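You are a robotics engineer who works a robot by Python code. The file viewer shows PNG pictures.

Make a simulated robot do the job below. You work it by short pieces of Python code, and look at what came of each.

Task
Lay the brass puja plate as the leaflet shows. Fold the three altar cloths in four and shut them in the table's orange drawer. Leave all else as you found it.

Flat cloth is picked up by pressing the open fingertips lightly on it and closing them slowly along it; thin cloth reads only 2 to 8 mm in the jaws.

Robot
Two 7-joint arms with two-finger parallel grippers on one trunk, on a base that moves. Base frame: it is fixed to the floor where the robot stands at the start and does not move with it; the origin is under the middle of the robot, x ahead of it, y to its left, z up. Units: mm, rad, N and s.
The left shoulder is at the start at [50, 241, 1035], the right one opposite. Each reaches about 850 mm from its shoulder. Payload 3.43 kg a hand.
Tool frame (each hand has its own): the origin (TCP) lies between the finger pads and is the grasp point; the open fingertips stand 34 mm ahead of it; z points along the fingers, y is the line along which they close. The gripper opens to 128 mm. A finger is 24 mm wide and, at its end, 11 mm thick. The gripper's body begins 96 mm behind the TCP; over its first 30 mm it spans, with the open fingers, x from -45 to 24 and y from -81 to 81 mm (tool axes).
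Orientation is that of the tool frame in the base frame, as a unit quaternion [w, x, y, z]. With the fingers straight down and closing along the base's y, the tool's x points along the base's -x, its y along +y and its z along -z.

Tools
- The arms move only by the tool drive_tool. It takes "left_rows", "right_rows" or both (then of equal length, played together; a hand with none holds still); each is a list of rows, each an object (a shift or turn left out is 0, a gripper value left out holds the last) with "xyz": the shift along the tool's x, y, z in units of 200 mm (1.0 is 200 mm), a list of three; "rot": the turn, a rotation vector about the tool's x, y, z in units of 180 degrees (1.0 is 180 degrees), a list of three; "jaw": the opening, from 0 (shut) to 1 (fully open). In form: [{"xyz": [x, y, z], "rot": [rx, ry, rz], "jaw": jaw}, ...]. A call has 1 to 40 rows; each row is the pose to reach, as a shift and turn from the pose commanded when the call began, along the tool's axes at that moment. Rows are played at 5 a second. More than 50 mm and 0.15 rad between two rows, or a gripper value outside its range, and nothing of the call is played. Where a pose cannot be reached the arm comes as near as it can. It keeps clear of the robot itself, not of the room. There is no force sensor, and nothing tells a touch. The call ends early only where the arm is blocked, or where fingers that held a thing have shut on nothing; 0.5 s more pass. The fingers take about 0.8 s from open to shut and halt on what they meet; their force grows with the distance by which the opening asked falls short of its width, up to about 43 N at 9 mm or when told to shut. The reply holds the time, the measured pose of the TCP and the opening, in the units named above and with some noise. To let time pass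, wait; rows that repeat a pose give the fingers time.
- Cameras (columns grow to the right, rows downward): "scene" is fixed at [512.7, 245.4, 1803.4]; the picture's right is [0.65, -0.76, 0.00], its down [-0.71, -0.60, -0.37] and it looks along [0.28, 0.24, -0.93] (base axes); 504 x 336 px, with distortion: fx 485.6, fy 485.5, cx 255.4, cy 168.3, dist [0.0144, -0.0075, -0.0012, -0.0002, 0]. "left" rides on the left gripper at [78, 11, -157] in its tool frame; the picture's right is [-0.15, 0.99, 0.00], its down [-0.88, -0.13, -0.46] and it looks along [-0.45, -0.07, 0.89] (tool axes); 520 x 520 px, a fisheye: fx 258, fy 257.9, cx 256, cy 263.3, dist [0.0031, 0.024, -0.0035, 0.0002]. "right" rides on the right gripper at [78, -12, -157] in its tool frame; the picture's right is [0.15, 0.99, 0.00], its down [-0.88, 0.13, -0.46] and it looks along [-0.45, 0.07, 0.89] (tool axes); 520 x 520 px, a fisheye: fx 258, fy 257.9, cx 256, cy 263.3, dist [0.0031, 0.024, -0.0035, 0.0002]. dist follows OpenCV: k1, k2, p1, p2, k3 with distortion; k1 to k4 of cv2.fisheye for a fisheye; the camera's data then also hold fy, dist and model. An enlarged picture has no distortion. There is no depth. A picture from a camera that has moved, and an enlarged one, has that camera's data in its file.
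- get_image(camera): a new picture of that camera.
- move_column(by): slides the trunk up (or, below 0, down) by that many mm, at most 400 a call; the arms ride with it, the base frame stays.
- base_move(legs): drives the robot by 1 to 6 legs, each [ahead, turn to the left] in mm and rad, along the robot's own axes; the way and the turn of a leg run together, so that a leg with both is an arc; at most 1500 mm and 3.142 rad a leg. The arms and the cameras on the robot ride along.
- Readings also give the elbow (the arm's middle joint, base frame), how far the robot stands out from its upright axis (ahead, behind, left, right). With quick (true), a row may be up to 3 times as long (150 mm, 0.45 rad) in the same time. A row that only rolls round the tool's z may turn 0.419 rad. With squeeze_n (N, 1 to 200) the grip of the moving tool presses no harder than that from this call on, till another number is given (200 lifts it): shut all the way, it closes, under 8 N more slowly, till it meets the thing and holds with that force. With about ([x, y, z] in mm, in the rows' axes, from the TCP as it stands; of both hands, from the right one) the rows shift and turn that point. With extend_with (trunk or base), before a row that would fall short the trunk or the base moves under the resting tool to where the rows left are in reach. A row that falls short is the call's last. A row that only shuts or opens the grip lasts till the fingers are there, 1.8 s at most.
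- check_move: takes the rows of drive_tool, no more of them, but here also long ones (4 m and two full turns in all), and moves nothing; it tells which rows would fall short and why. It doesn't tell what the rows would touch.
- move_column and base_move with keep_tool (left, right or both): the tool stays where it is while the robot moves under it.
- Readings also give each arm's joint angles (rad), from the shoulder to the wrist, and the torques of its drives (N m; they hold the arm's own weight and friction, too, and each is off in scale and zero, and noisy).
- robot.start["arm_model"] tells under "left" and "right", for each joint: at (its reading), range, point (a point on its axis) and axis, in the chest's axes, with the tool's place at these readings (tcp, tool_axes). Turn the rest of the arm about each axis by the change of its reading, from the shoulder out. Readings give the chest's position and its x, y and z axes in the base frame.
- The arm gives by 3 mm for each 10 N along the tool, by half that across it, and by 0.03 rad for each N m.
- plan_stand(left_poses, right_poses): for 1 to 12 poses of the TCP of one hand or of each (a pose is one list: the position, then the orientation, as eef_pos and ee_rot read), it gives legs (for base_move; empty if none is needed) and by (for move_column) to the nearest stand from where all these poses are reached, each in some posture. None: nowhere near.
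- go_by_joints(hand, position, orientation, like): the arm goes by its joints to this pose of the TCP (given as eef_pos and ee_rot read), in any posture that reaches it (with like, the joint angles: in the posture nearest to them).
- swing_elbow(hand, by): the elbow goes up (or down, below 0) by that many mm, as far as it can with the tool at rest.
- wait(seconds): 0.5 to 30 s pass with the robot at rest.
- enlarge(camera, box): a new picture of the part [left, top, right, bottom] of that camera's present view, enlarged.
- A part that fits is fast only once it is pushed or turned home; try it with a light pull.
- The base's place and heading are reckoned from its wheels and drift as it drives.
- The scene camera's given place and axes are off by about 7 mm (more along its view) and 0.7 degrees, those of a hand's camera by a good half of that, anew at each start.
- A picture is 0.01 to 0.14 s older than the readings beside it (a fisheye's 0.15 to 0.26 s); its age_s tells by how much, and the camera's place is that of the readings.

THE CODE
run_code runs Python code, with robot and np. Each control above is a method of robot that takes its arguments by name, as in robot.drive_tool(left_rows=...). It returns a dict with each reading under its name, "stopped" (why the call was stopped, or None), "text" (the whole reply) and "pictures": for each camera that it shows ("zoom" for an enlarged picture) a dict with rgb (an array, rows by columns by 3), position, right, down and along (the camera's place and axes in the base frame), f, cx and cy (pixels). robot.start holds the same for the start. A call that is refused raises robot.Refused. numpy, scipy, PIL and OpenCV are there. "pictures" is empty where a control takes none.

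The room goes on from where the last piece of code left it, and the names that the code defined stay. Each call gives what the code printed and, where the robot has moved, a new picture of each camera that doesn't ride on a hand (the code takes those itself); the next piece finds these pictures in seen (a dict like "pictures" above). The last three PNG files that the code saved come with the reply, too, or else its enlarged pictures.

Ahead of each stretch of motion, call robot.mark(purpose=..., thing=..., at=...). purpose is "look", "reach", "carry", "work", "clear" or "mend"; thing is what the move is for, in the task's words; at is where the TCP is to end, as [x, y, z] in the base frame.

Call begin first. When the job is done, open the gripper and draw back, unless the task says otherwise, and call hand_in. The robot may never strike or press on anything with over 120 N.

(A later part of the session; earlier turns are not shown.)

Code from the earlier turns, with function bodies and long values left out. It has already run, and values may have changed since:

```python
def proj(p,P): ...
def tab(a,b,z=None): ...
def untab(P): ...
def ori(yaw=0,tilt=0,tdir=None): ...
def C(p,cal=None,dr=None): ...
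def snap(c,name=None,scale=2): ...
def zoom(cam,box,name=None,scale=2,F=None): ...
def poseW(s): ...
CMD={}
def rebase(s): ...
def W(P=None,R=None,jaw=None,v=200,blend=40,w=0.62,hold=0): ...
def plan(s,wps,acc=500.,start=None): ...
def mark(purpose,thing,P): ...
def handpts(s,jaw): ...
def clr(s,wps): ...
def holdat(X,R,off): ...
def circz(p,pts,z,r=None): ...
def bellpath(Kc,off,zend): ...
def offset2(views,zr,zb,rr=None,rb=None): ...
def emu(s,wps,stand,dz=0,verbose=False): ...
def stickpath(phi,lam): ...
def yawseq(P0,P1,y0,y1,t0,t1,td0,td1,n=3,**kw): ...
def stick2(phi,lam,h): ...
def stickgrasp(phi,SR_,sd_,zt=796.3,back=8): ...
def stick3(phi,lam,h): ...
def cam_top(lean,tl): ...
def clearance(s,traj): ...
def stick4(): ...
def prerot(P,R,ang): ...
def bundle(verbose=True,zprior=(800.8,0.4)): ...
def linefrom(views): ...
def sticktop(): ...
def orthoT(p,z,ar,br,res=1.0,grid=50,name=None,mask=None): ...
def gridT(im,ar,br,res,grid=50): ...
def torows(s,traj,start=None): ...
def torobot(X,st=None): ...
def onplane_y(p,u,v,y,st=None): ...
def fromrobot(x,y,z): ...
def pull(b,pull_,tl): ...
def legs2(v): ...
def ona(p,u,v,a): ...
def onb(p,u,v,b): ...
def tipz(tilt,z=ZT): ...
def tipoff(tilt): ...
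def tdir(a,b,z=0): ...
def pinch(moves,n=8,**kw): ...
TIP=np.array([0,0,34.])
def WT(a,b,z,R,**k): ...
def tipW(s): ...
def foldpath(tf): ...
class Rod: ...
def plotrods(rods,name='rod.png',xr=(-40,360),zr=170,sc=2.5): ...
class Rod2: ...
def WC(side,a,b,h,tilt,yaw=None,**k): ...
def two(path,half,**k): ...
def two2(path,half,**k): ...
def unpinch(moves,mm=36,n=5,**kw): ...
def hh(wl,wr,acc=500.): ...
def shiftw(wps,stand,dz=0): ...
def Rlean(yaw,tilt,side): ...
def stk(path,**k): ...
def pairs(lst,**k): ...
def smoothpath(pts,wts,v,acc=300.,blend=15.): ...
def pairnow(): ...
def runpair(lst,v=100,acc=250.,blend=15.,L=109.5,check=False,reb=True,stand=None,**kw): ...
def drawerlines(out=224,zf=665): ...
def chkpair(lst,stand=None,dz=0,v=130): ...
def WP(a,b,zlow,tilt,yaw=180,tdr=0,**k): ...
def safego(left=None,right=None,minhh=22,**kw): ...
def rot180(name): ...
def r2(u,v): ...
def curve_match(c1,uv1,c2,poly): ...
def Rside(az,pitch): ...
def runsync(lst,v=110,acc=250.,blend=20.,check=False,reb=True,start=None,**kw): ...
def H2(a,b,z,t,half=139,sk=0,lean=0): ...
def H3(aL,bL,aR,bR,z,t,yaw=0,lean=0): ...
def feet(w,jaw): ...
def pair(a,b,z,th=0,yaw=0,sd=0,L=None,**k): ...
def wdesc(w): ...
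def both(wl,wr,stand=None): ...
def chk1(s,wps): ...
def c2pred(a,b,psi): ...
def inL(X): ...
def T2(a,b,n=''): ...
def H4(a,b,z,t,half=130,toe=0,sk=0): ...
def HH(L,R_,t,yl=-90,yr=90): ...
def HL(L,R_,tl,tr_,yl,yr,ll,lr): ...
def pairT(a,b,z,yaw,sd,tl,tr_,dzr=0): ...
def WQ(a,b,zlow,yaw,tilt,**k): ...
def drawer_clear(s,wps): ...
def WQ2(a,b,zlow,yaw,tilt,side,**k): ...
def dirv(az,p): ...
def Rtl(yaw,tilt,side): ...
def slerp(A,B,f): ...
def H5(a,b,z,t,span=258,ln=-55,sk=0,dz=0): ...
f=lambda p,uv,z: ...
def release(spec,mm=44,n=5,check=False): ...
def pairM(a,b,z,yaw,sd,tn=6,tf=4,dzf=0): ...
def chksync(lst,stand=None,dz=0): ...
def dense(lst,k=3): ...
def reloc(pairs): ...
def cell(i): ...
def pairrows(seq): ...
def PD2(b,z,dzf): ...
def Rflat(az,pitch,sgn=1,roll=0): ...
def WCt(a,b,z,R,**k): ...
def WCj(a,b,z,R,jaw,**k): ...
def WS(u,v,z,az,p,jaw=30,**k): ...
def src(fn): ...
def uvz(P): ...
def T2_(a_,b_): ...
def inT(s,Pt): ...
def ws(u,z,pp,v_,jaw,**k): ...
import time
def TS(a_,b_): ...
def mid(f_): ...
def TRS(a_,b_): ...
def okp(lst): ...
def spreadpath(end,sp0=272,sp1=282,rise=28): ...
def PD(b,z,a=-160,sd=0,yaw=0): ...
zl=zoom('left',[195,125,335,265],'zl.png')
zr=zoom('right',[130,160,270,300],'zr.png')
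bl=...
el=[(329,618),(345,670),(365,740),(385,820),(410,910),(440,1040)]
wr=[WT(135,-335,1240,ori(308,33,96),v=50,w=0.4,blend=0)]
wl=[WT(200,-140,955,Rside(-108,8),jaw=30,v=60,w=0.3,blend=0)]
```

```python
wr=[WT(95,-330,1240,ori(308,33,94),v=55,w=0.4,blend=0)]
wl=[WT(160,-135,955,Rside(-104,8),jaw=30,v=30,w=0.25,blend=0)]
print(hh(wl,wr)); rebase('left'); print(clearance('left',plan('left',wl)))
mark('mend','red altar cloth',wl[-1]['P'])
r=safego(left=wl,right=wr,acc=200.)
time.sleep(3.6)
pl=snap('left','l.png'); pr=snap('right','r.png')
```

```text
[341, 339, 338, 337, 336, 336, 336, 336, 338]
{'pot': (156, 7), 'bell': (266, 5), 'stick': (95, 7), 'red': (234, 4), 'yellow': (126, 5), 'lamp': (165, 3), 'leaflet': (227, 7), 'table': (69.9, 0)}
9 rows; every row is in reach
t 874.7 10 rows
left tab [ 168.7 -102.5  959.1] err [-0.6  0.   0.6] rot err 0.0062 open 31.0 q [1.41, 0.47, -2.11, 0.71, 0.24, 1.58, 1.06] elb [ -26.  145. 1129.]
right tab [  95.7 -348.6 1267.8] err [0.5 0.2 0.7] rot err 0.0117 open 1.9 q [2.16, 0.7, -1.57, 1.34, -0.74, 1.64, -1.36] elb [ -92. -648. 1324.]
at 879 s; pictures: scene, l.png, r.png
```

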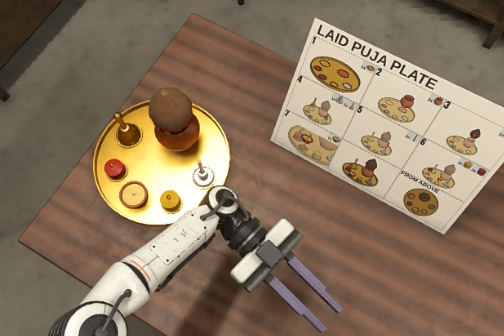

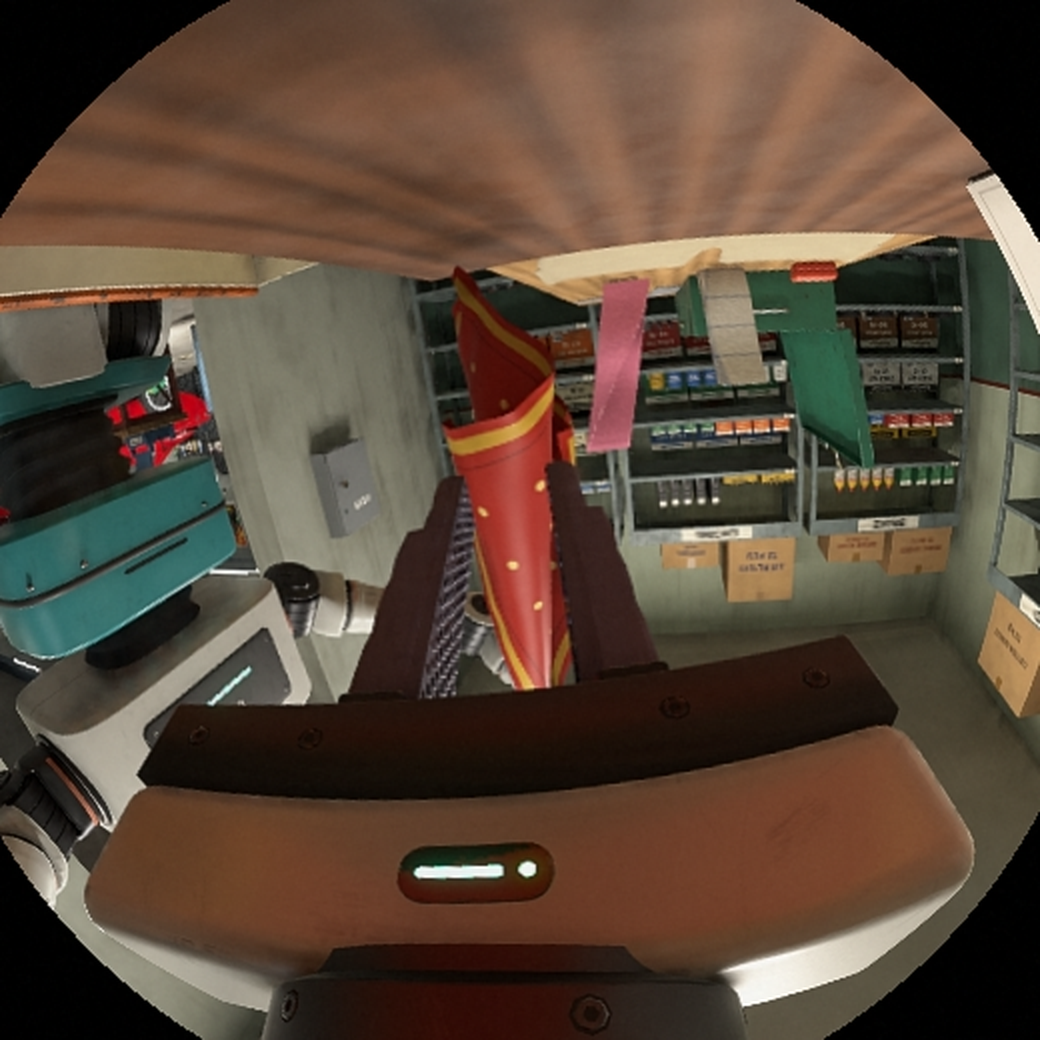

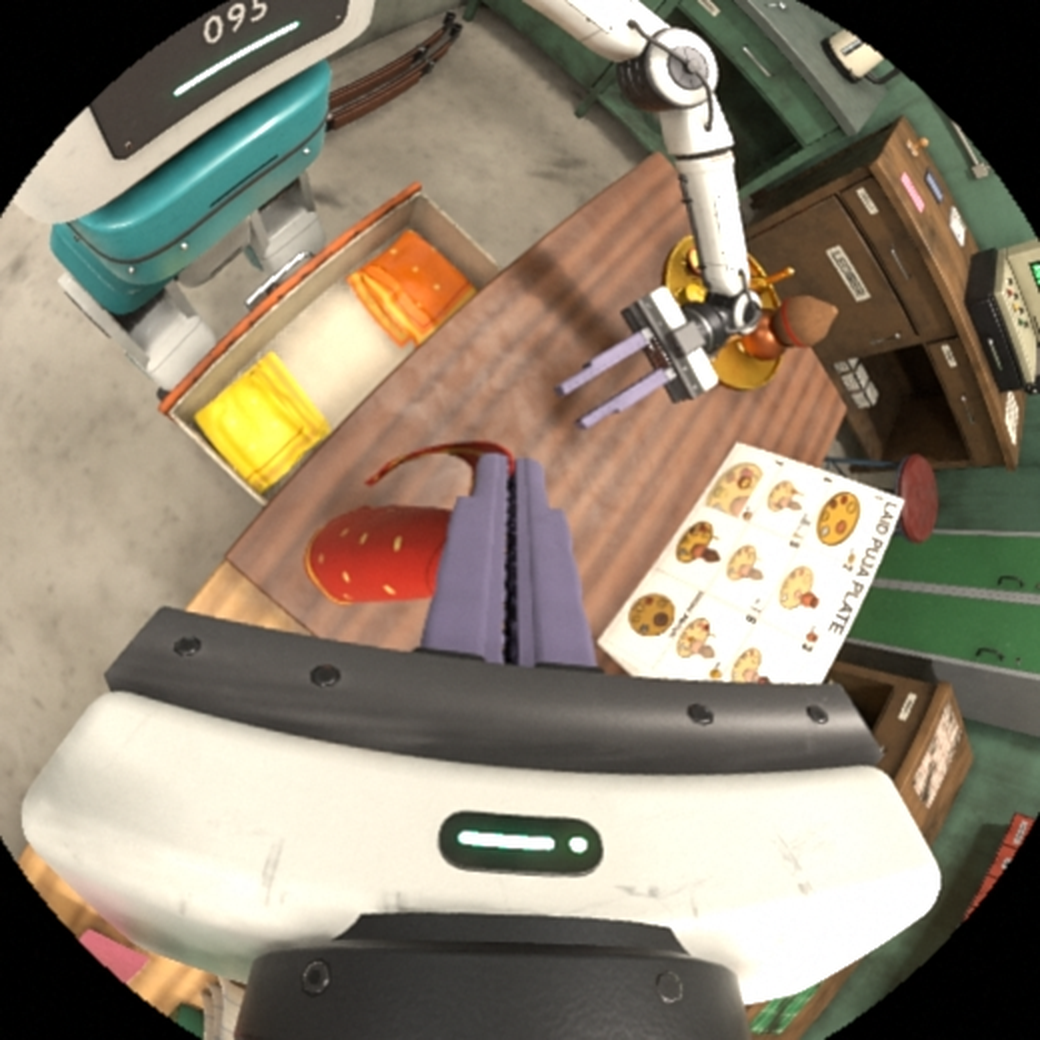

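```python
wr=[WT(150,-320,1240,ori(258,32,75),v=60,w=0.45,blend=30),WT(215,-305,1240,ori(208,32,55),v=60,w=0.45,blend=0)]
wl=[WT(140,-105,955,Rside(-62,8),jaw=30,v=30,w=0.25,blend=0)]
print(hh(wl,wr)); rebase('left'); print(clearance('left',plan('left',wl)))
mark('mend','red altar cloth',wr[-1]['P'])
r=safego(left=wl,right=wr,acc=200.)
time.sleep(3.6)
pl=snap('left','l.png'); pr=snap('right','r.png')
```

```text
[337, 337, 337, 336, 336, 335, 334, 334, 334, 334, 334, 334, 334, 334, 335, 335, 335, 335, 336]
{'pot': (159, 0), 'bell': (265, 1), 'stick': (100, 0), 'red': (234, 2), 'yellow': (127, 1), 'lamp': (167, 3), 'leaflet': (238, 0), 'table': (74.7, 0)}
19 rows; every row is in reach
t 883.5 20 rows
left tab [124.3 -75.2 960.2] err [-0.1 -0.1 -0.5] rot err 0.0084 open 31.0 q [1.34, 1.16, -1.92, 1.84, 0.53, 0.48, 0.66] elb [-169.  294. 1144.]
right tab [ 205.  -319.1 1269.5] err [-0.2 -0.7 -0.7] rot err 0.0134 open 1.9 q [2.34, 0.48, -1.93, 1.18, -0.82, 1.31, 0.2] elb [ -91. -591. 1375.]
at 888 s; pictures: scene, l.png, r.png
```

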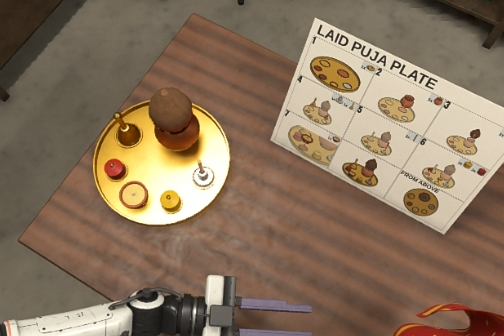

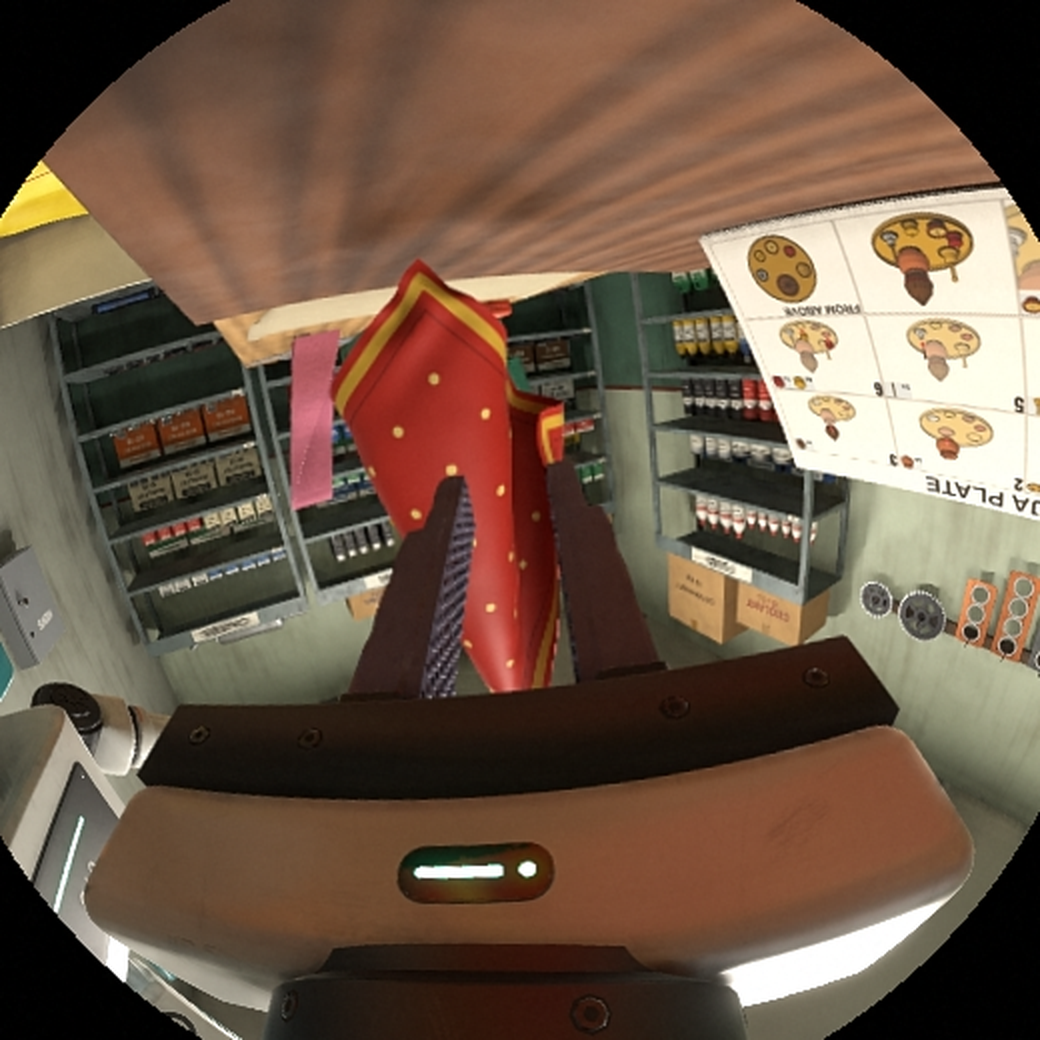

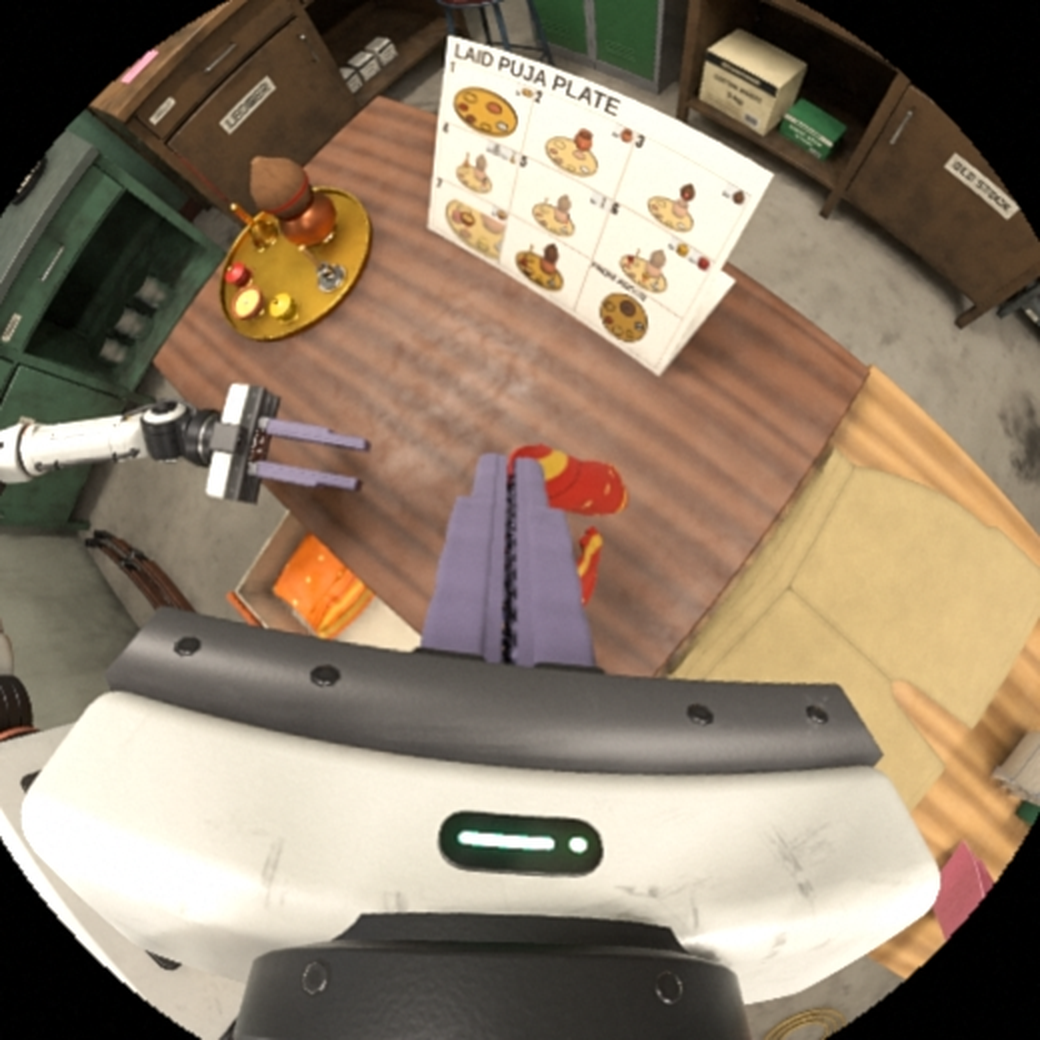

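```python
time.sleep(2)
zl=zoom('left',[215,150,335,270],'zl.png'); zr=zoom('right',[240,200,330,290],'zr.png'); zs=zoom('scene',[384,276,484,336],'zs.png')
```

```text
at 888 s; pictures: zl.png, zr.png, zs.png
```

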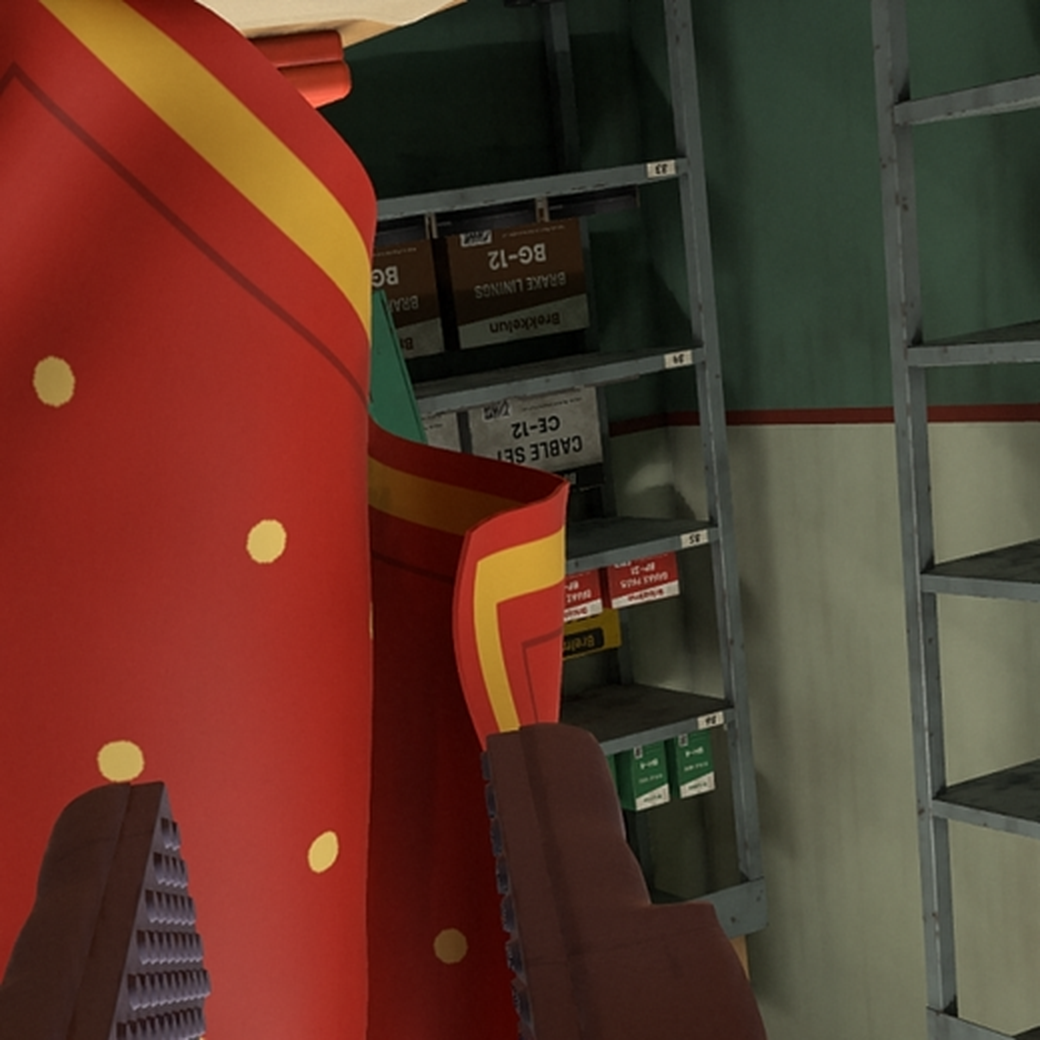

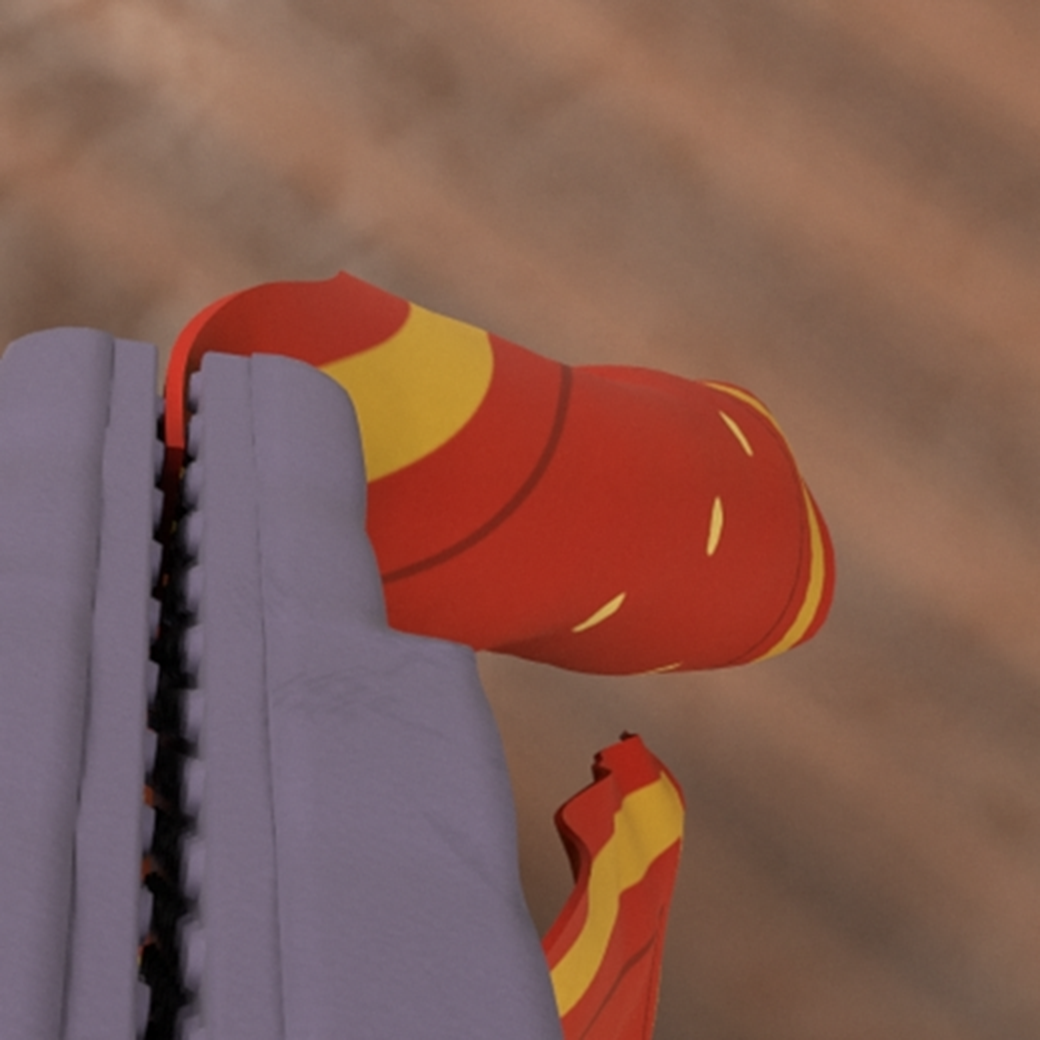

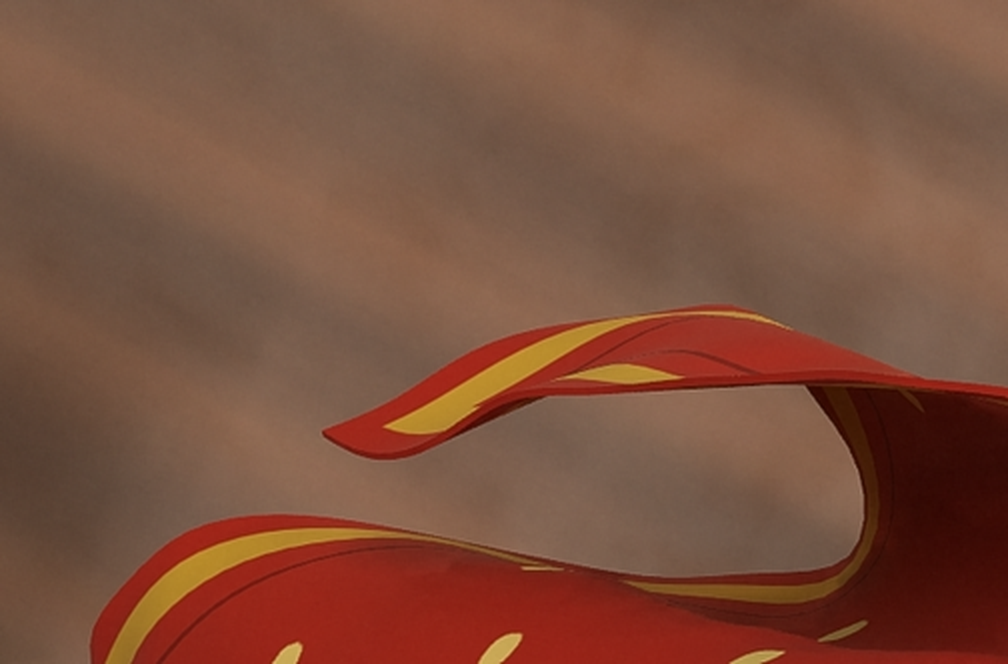

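```python
print('corner',TS((467,532),(323,433)),'stripe',TS((477,561),(385,428)))
bl=[(467,532),(490,517),(520,506),(548,495),(568,480),(545,470),(470,455),(410,440),(370,420)]
for uv in [(370,410),(420,383),(470,352),(530,331),(620,315),(710,305)]: print('bottom',uv,curve_match(C(zs),uv,C(zl),bl[:6]))
el=[(467,532),(458,580),(453,630),(460,690),(483,748)]
for uv in [(350,452),(385,459),(430,448),(480,422),(540,398)]: print('e1',uv,curve_match(C(zs),uv,C(zl),el))
lob=[(200,0),(260,50),(320,115),(365,170),(378,205),(372,260)]
for uv in [(100,610),(140,565),(200,528),(270,515),(350,520)]: print('lobe',uv,curve_match(C(zs),uv,C(zl),lob))
print('dots',TS((266,541),(286,655)),TS((323,851),(500,647)))
for z in (930,950,970): print(z,f(zs,(350,520),z),f(zs,(440,540),z),f(zs,(540,565),z),f(zs,(640,578),z))
```

```text
corner (array([ 241.6, -251.2,  945.9]), 2.5) stripe (array([ 246.3, -258.1,  952.4]), 2.2)
bottom (370, 410) (array([ 251.7, -255.8,  943.7]), 0.0, array([514., 508.]))
bottom (420, 383) (array([ 260. , -261.4,  943.7]), 0.1, array([536., 500.]))
bottom (470, 352) (array([ 269.3, -266.9,  942.5]), 0.0, array([562., 484.]))
bottom (530, 331) (array([ 276.7, -274.7,  943. ]), 1.0, array([568., 480.]))
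bottom (620, 315) (array([ 285.5, -286.9,  944.6]), 2.1, array([568., 480.]))
bottom (710, 305) (array([ 293.7, -299.3,  946.2]), 2.7, array([568., 480.]))
e1 (350, 452) (array([ 234.2, -246.1,  984.2]), 0.5, array([483., 748.]))
e1 (385, 459) (array([ 236.3, -251. ,  984.9]), 0.1, array([482., 746.]))
e1 (430, 448) (array([ 240.3, -256.6,  986.5]), 1.0, array([482., 746.]))
e1 (480, 422) (array([ 245.7, -262.2,  988.9]), 3.0, array([483., 748.]))
e1 (540, 398) (array([ 251.7, -269.4,  990.7]), 5.0, array([482., 746.]))
lobe (100, 610) (array([ 212.8, -246.3,  866.7]), 0.1, array([282.,  74.]))
lobe (140, 565) (array([ 221.6, -247. ,  877.2]), 0.0, array([339., 138.]))
lobe (200, 528) (array([ 230.2, -251.7,  887.7]), 0.6, array([377., 202.]))
lobe (270, 515) (array([ 237.3, -262.1,  887.9]), 2.0, array([378., 205.]))
lobe (350, 520) (array([ 243.9, -274.9,  887.2]), 2.0, array([377., 204.]))
dots (array([ 206.4, -261.1,  941.4]), 2.9) (array([ 213.2, -273.7, 1003.7]), 2.5)
930 [ 236.6 -263.4  930. ] [ 241.4 -277.9  930. ] [ 246.2 -294.1  930. ] [ 252.8 -309.4  930. ]
950 [ 232.4 -258.5  950. ] [ 237.  -272.6  950. ] [ 241.7 -288.4  950. ] [ 248.2 -303.5  950. ]
970 [ 228.2 -253.5  970. ] [ 232.7 -267.3  970. ] [ 237.3 -282.8  970. ] [ 243.6 -297.5  970. ]
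at 888 s; pictures: none, as the robot has not moved
```

```python
Cn=np.array([241.6,-251.2,945.9])
def axT(R): return [untab(tab(0,0,0)+R[:,k])-untab(tab(0,0,0)) for k in range(3)]
for az in (-38,-44,-50):
  for p in (3,8,13):
    R_=Rside(az,p); xt,yt,zt=axT(R_)
    G=Cn+23*zt-10*xt
    wl=[WT(*(G-55*zt),R_,jaw=28,v=110,blend=22),WT(*G,R_,v=50,blend=0)]
    print(az,p,G.round(),yt.round(2),chk1('left',wl))
```

```text
-38 3 [ 260. -266.  955.] [ 0.62  0.79 -0.  ] ok
-38 8 [ 261. -266.  953.] [ 0.62  0.79 -0.  ] ok
-38 13 [ 261. -266.  950.] [0.62 0.79 0.  ] ok
-44 3 [ 258. -268.  955.] [ 0.69  0.72 -0.  ] ok
-44 8 [ 259. -268.  953.] [ 0.69  0.72 -0.  ] ok
-44 13 [ 259. -268.  950.] [ 0.69  0.72 -0.  ] ok
-50 3 [ 257. -269.  955.] [0.77 0.64 0.  ] ok
-50 8 [ 257. -270.  953.] [0.77 0.64 0.  ] ok
-50 13 [ 257. -270.  950.] [0.77 0.64 0.  ] ok
at 888 s; pictures: scene
```

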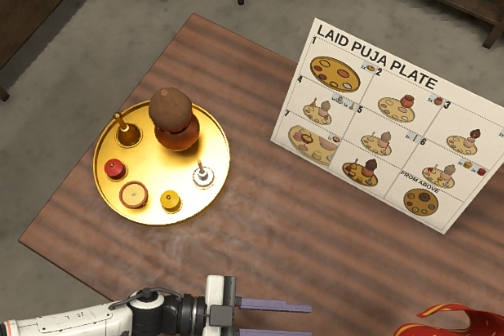

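```python
R_=Rside(-44,5); xt,yt,zt=axT(R_)
G=Cn+23*zt-10*xt+8*yt
wl=[WT(*(G-85*zt),R_,jaw=28,v=120,blend=25),WT(*(G-42*zt),R_,v=60,blend=0)]
rebase('left'); print(clearance('left',plan('left',wl)))
mark('mend','red altar cloth',holdat(tab(*G),R_,TIP))
r=safego(left=wl)
zl=zoom('left',[195,170,315,290],'zl.png'); zs=zoom('scene',[374,276,474,336],'zs.png')
```

```text
{'pot': (304, 0), 'bell': (379, 0), 'stick': (238, 0), 'red': (315, 0), 'yellow': (215, 0), 'lamp': (246, 0), 'leaflet': (256, 8), 'table': (68.4, 8)}
9 rows; every row is in reach
t 890.2 9 rows
left tab [ 209.6 -209.1  960.2] err [ 0.2 -0.3  0.3] rot err 0.0042 open 27.8 q [0.43, 0.44, -0.7, 1.78, 0.73, -0.32, -0.11] elb [-173.  138.  929.]
at 890 s; pictures: scene, zl.png, zs.png
```

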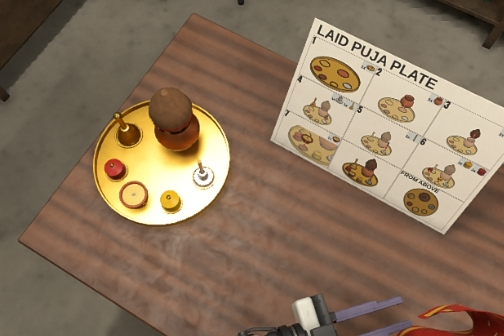

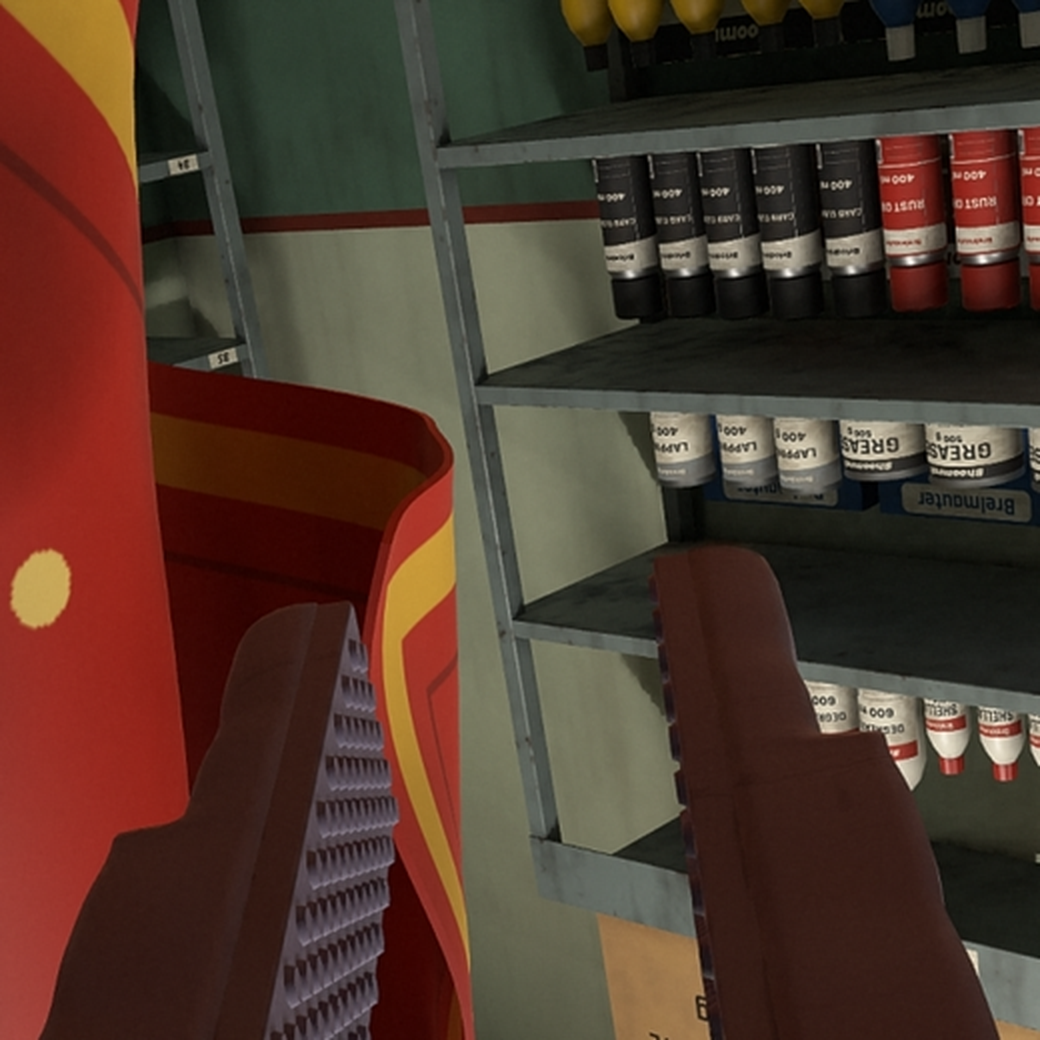

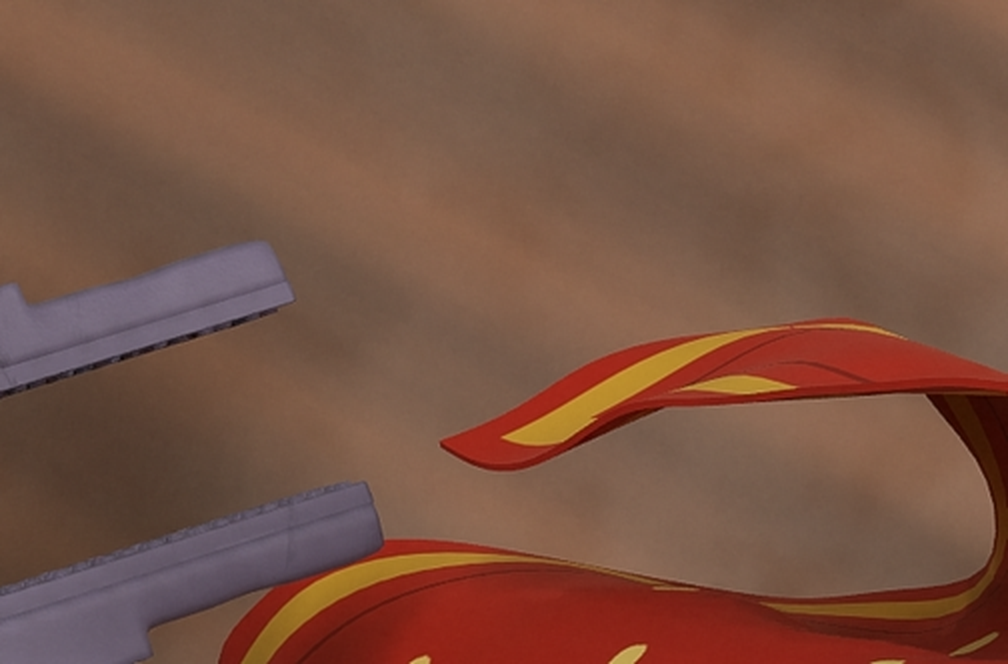

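```python
X,e=TS((386,538),(440,443)); print(X,e,inT('left',X))
X2,e=TS((388,584),(501,437)); print(X2,e,inT('left',X2))
el=[(386,538),(375,580),(364,630),(370,700),(385,780),(400,870),(440,950)]
for uv in [(470,462),(500,470),(540,462)]:
    Y=curve_match(C(zs),uv,C(zl),el); print('e1',Y,inT('left',Y[0]))
bl=[(386,538),(405,505),(430,485),(452,465),(445,435),(425,412)]
for uv in [(490,423),(530,402),(590,362),(650,342)]:
    Y=curve_match(C(zs),uv,C(zl),bl); print('bottom',Y,inT('left',Y[0]))
P,R=poseW('left'); print([(proj(C(zs),P+R@np.array([-12,y,34.]))[0]*2).round() for y in(-14,14)],[(proj(C(zl),P+R@np.array([12,y,34.]))[0]*2).round() for y in(-14,14)])
```

```text
[ 241.8 -254.6  945.8] 2.4 [  9.4 -10.6  55.8]
[ 246.3 -261.2  953. ] 2.4 [  1.6 -12.2  62.9]
e1 (array([ 242.8, -258.7,  946.7]), 0.6, array([386., 538.])) [  8.2 -12.9  59.3]
e1 (array([ 244. , -262.5,  949.5]), 0.0, array([381., 556.])) [  5.1 -14.8  62.5]
e1 (array([ 248.3, -267.4,  950.6]), 0.0, array([383., 550.])) [  3.4 -15.3  68.9]
bottom (array([ 251.7, -259.7,  942.7]), 0.0, array([437., 478.])) [11.6 -7.4 66.7]
bottom (array([ 258.1, -264.1,  943.2]), 0.1, array([451., 466.])) [10.4 -6.2 74.3]
bottom (array([ 267.1, -271.1,  945.5]), 2.2, array([452., 465.])) [ 7.1 -5.  85.4]
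bottom (array([ 274.1, -278.3,  947.8]), 2.8, array([451., 466.])) [ 3.9 -5.3 95.2]
[array([383., 503.]), array([318., 332.])] [array([357., 590.]), array([642., 550.])]
at 890 s; pictures: none, as the robot has not moved
```

```python
rebase('left'); P,R=CMD['left']
wl=[W(P+R@np.array([0,-5,10.]),R,v=50,blend=4),W(P+R@np.array([0,-5,42.]),R,v=50,blend=0)]
mark('mend','red altar cloth',wl[-1]['P'])
r=safego(left=wl,acc=250.)
zl=zoom('left',[205,190,305,290],'zl.png'); zs=zoom('scene',[384,276,484,336],'zs.png')
```

```text
5 rows; every row is in reach
t 891.8 5 rows
left tab [ 236.7 -242.1  957.3] err [-0.4  0.5 -0.9] rot err 0.0 open 27.8 q [0.51, 0.33, -0.74, 1.63, 0.71, -0.31, -0.13] elb [-147.  106.  930.]
at 892 s; pictures: scene, zl.png, zs.png
```

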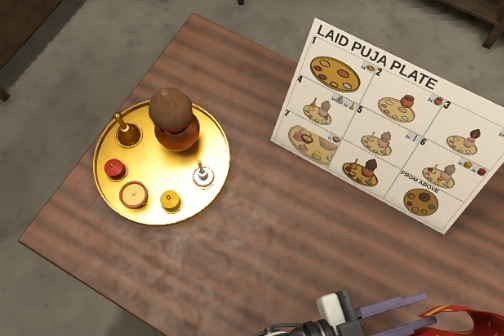

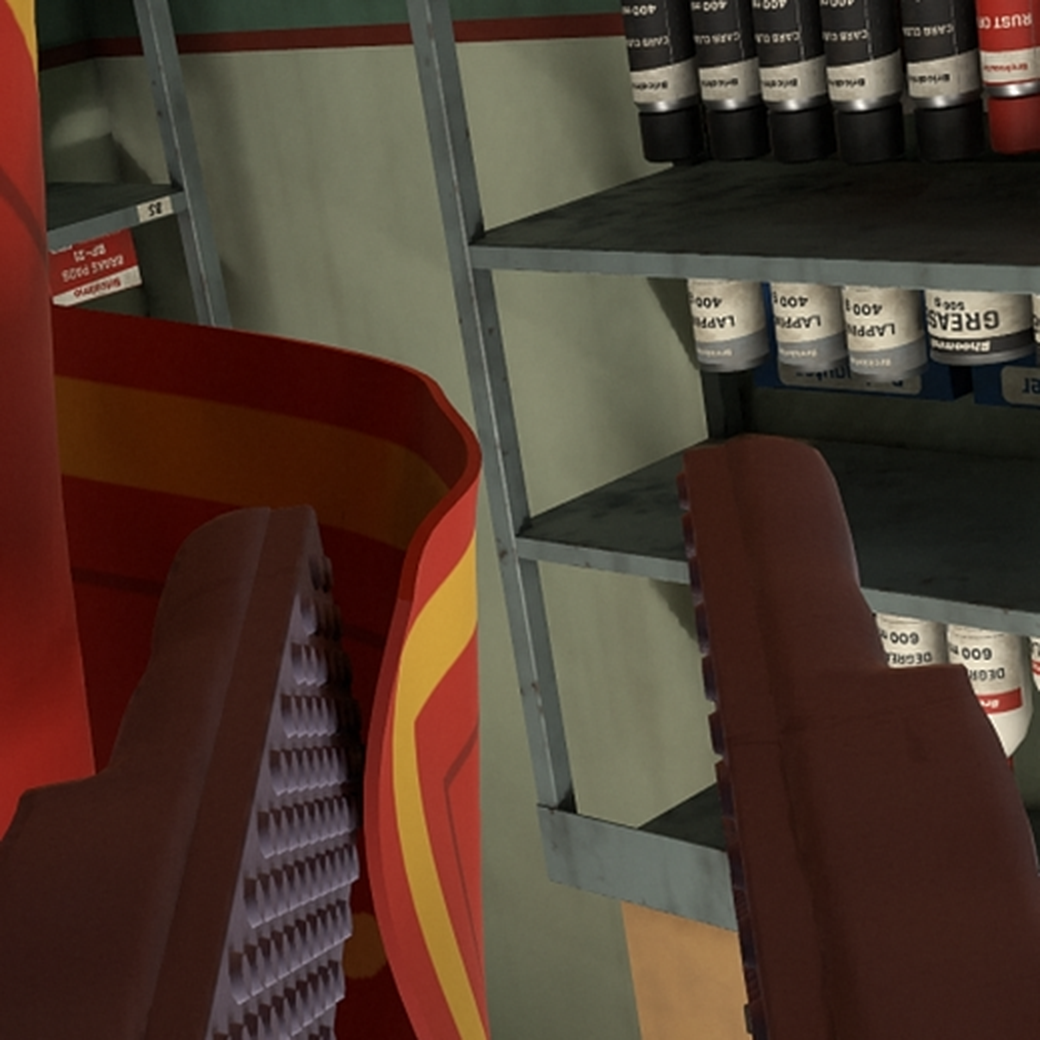

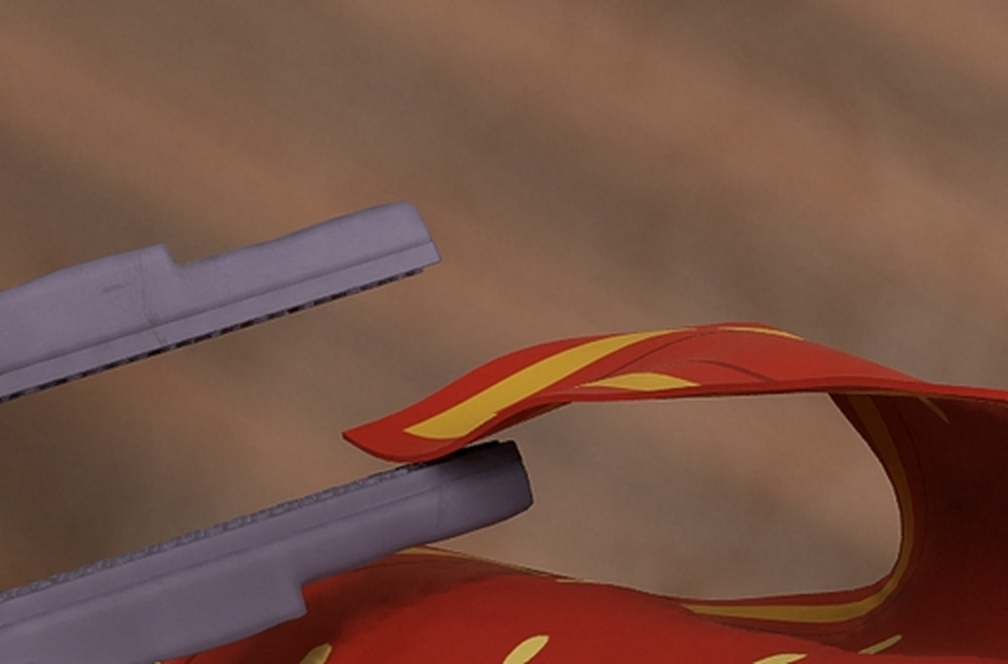

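```python
X,e=TS((403,600),(342,433)); print(X,e,inT('left',X))
rebase('left'); d=CMD['left'][1]@np.array([0,-3.5,1.0])
pinch({'left':d},n=4)
zl=zoom('left',[205,190,305,290],'zl.png'); zs=zoom('scene',[384,276,484,336],'zs.png')
```

```text
[ 243.5 -254.4  945.8] 2.6 [10.2 -4.1 14.4]
t 893.7 5 rows
left tab [ 235.6 -245.   956.9] err [-0.6 -0.4  0.3] rot err 0.0027 open 1.9 q [0.5, 0.32, -0.74, 1.63, 0.7, -0.31, -0.13] elb [-149.  103.  929.]
at 894 s; pictures: scene, zl.png, zs.png
```

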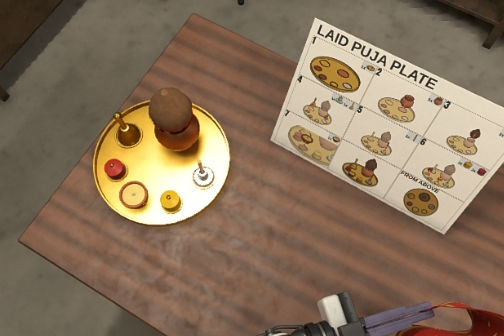

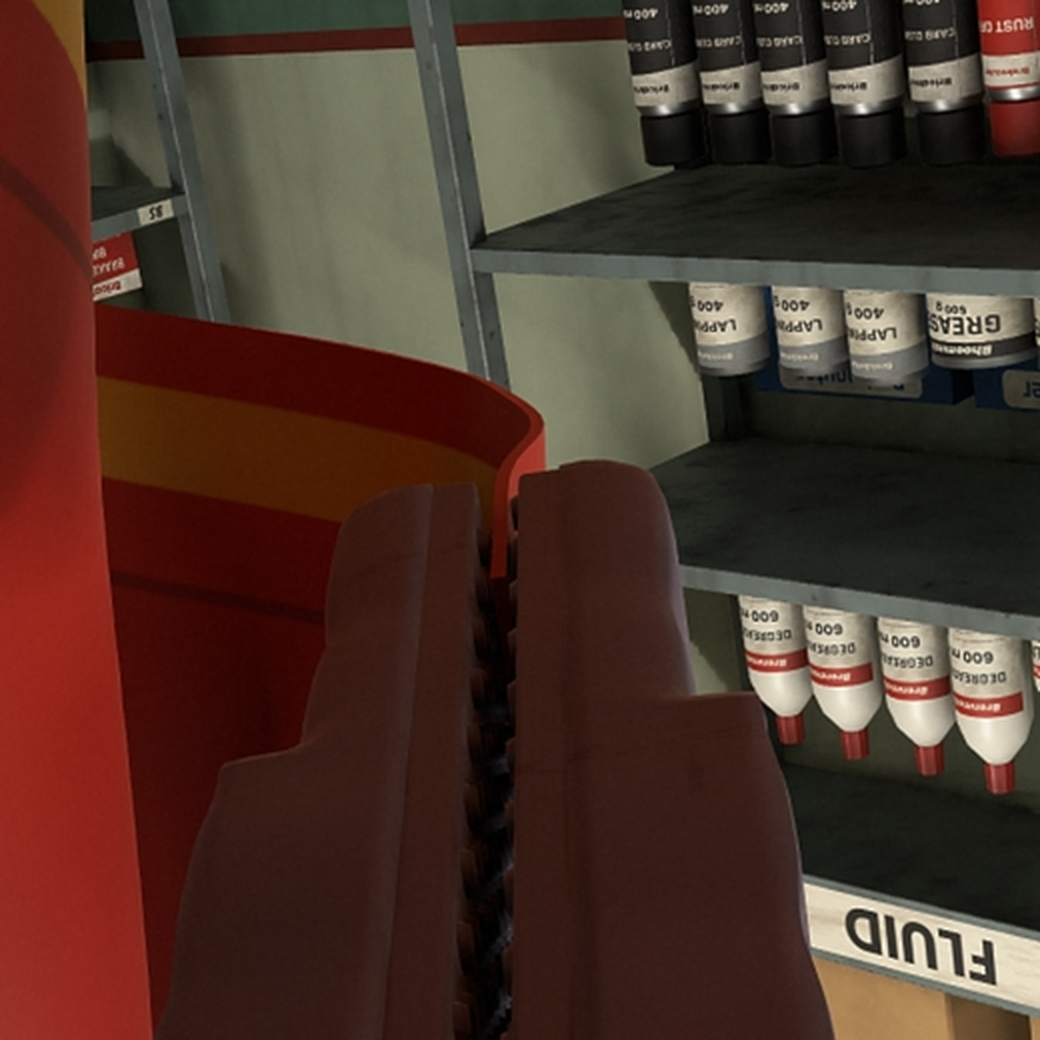

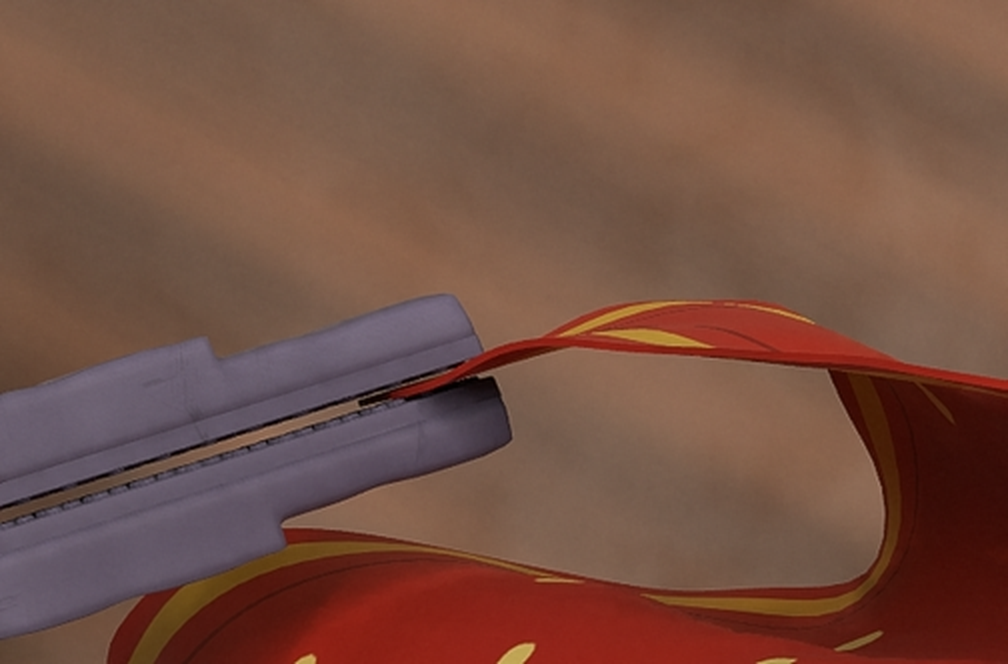

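```python
BL=-117
end=H5(290,BL,1125,20,span=282,dz=12)
spread=spreadpath(end,275)
print([np.round(x[0]).tolist()+np.round(x[2]).tolist() for x in spread])
print(runsync(spread,v=120,check=True))
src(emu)
```

```text
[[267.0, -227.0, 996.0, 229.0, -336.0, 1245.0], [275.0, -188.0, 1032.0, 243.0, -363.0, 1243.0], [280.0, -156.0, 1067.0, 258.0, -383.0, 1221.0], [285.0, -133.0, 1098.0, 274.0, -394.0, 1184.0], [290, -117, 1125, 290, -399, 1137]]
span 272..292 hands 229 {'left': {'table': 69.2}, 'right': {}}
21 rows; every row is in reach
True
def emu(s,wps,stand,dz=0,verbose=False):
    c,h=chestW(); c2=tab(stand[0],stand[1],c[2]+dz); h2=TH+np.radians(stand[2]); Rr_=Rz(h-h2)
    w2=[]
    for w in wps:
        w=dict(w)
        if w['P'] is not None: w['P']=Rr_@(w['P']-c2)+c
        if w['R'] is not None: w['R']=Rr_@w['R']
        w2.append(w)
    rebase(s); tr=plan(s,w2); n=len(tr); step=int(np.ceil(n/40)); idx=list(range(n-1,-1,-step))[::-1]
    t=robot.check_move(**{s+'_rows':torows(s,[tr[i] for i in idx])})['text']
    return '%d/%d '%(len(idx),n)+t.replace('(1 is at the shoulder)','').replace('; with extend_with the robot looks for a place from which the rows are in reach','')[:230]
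at 894 s; pictures: scene
```

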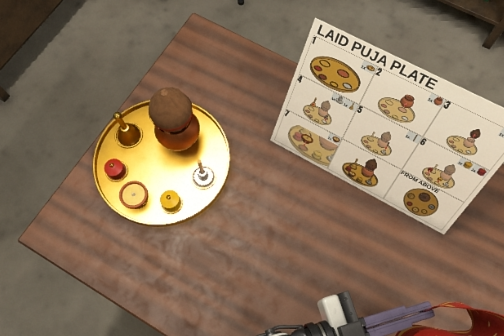

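```python
SP=288; DZ=8
drag=[H5(288,BL,1096,21,SP,dz=DZ),H5(220,BL,1068,25,SP,dz=DZ),H5(128,BL,1055,25,SP,dz=DZ)]
fold=[H5(102,-118,1007,19,SP,dz=DZ),H5(64,-120,954,9,SP,-53,dz=DZ),H5(49,BL,930,6,SP,-52,dz=DZ),H5(65,BL,912,0,SP,-50,dz=DZ),H5(111,BL,888,-3,SP,-49,dz=7,sk=0),H5(165,BL,845,-4,SP,-47,dz=5,sk=2)]
fin=[((187.5,-115.5,807.5),Rtl(-90,0,0),(177.5,-403,813.5),Rtl(270,0,-45))]
chain=dense(spread,2)+dense([spread[-1]]+drag,3)[1:]+dense([drag[-1]]+fold+fin,2)[1:]
print(len(chain),chksync(chain))
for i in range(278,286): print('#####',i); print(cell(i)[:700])
am=robot.start['arm_model']['left']; print([ (j['range']) for j in am['joints']] if 'joints' in am else am.keys())
```

```text
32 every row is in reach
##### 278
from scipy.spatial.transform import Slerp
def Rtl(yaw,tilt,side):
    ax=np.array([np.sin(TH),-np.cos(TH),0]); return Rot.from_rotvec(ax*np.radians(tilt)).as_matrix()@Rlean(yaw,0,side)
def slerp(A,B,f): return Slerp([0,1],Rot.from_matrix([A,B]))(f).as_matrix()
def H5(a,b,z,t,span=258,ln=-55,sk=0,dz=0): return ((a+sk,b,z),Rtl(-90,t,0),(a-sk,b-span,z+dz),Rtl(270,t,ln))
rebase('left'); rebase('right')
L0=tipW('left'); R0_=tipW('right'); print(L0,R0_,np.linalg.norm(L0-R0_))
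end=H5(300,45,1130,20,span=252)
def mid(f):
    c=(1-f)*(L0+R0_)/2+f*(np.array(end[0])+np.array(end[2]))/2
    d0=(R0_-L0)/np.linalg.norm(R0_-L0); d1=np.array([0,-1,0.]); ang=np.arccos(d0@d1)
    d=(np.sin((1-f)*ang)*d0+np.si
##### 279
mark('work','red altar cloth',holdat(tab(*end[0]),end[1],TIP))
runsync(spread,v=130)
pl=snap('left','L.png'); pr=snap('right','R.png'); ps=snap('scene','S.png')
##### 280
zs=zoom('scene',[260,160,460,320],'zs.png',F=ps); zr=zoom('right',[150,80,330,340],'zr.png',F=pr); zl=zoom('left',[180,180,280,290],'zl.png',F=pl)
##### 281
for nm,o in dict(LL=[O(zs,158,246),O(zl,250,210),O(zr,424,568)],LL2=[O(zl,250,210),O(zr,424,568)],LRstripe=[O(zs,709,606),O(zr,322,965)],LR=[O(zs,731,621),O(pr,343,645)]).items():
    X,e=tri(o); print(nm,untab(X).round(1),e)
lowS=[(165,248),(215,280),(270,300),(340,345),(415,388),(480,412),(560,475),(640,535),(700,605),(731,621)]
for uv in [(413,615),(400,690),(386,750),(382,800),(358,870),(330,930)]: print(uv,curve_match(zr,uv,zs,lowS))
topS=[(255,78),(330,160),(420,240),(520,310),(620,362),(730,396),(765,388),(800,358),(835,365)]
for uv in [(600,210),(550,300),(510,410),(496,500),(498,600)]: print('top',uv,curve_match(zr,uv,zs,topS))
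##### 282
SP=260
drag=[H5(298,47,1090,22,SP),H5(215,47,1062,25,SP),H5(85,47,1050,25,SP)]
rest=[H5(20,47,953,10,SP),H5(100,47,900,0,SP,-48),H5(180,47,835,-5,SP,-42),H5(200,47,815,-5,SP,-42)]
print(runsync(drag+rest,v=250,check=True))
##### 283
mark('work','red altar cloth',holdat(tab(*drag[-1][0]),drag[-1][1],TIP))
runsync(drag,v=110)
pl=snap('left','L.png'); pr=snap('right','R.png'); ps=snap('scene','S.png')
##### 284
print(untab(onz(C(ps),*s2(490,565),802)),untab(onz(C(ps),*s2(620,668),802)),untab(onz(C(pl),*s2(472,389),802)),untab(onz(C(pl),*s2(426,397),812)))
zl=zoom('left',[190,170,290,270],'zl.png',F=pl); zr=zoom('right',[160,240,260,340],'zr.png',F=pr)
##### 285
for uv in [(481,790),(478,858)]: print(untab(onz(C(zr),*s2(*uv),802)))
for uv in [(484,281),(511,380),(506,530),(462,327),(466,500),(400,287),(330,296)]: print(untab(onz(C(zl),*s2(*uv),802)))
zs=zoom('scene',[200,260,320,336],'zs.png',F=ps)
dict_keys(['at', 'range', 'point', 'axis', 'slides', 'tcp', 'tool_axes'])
at 894 s; pictures: scene
```

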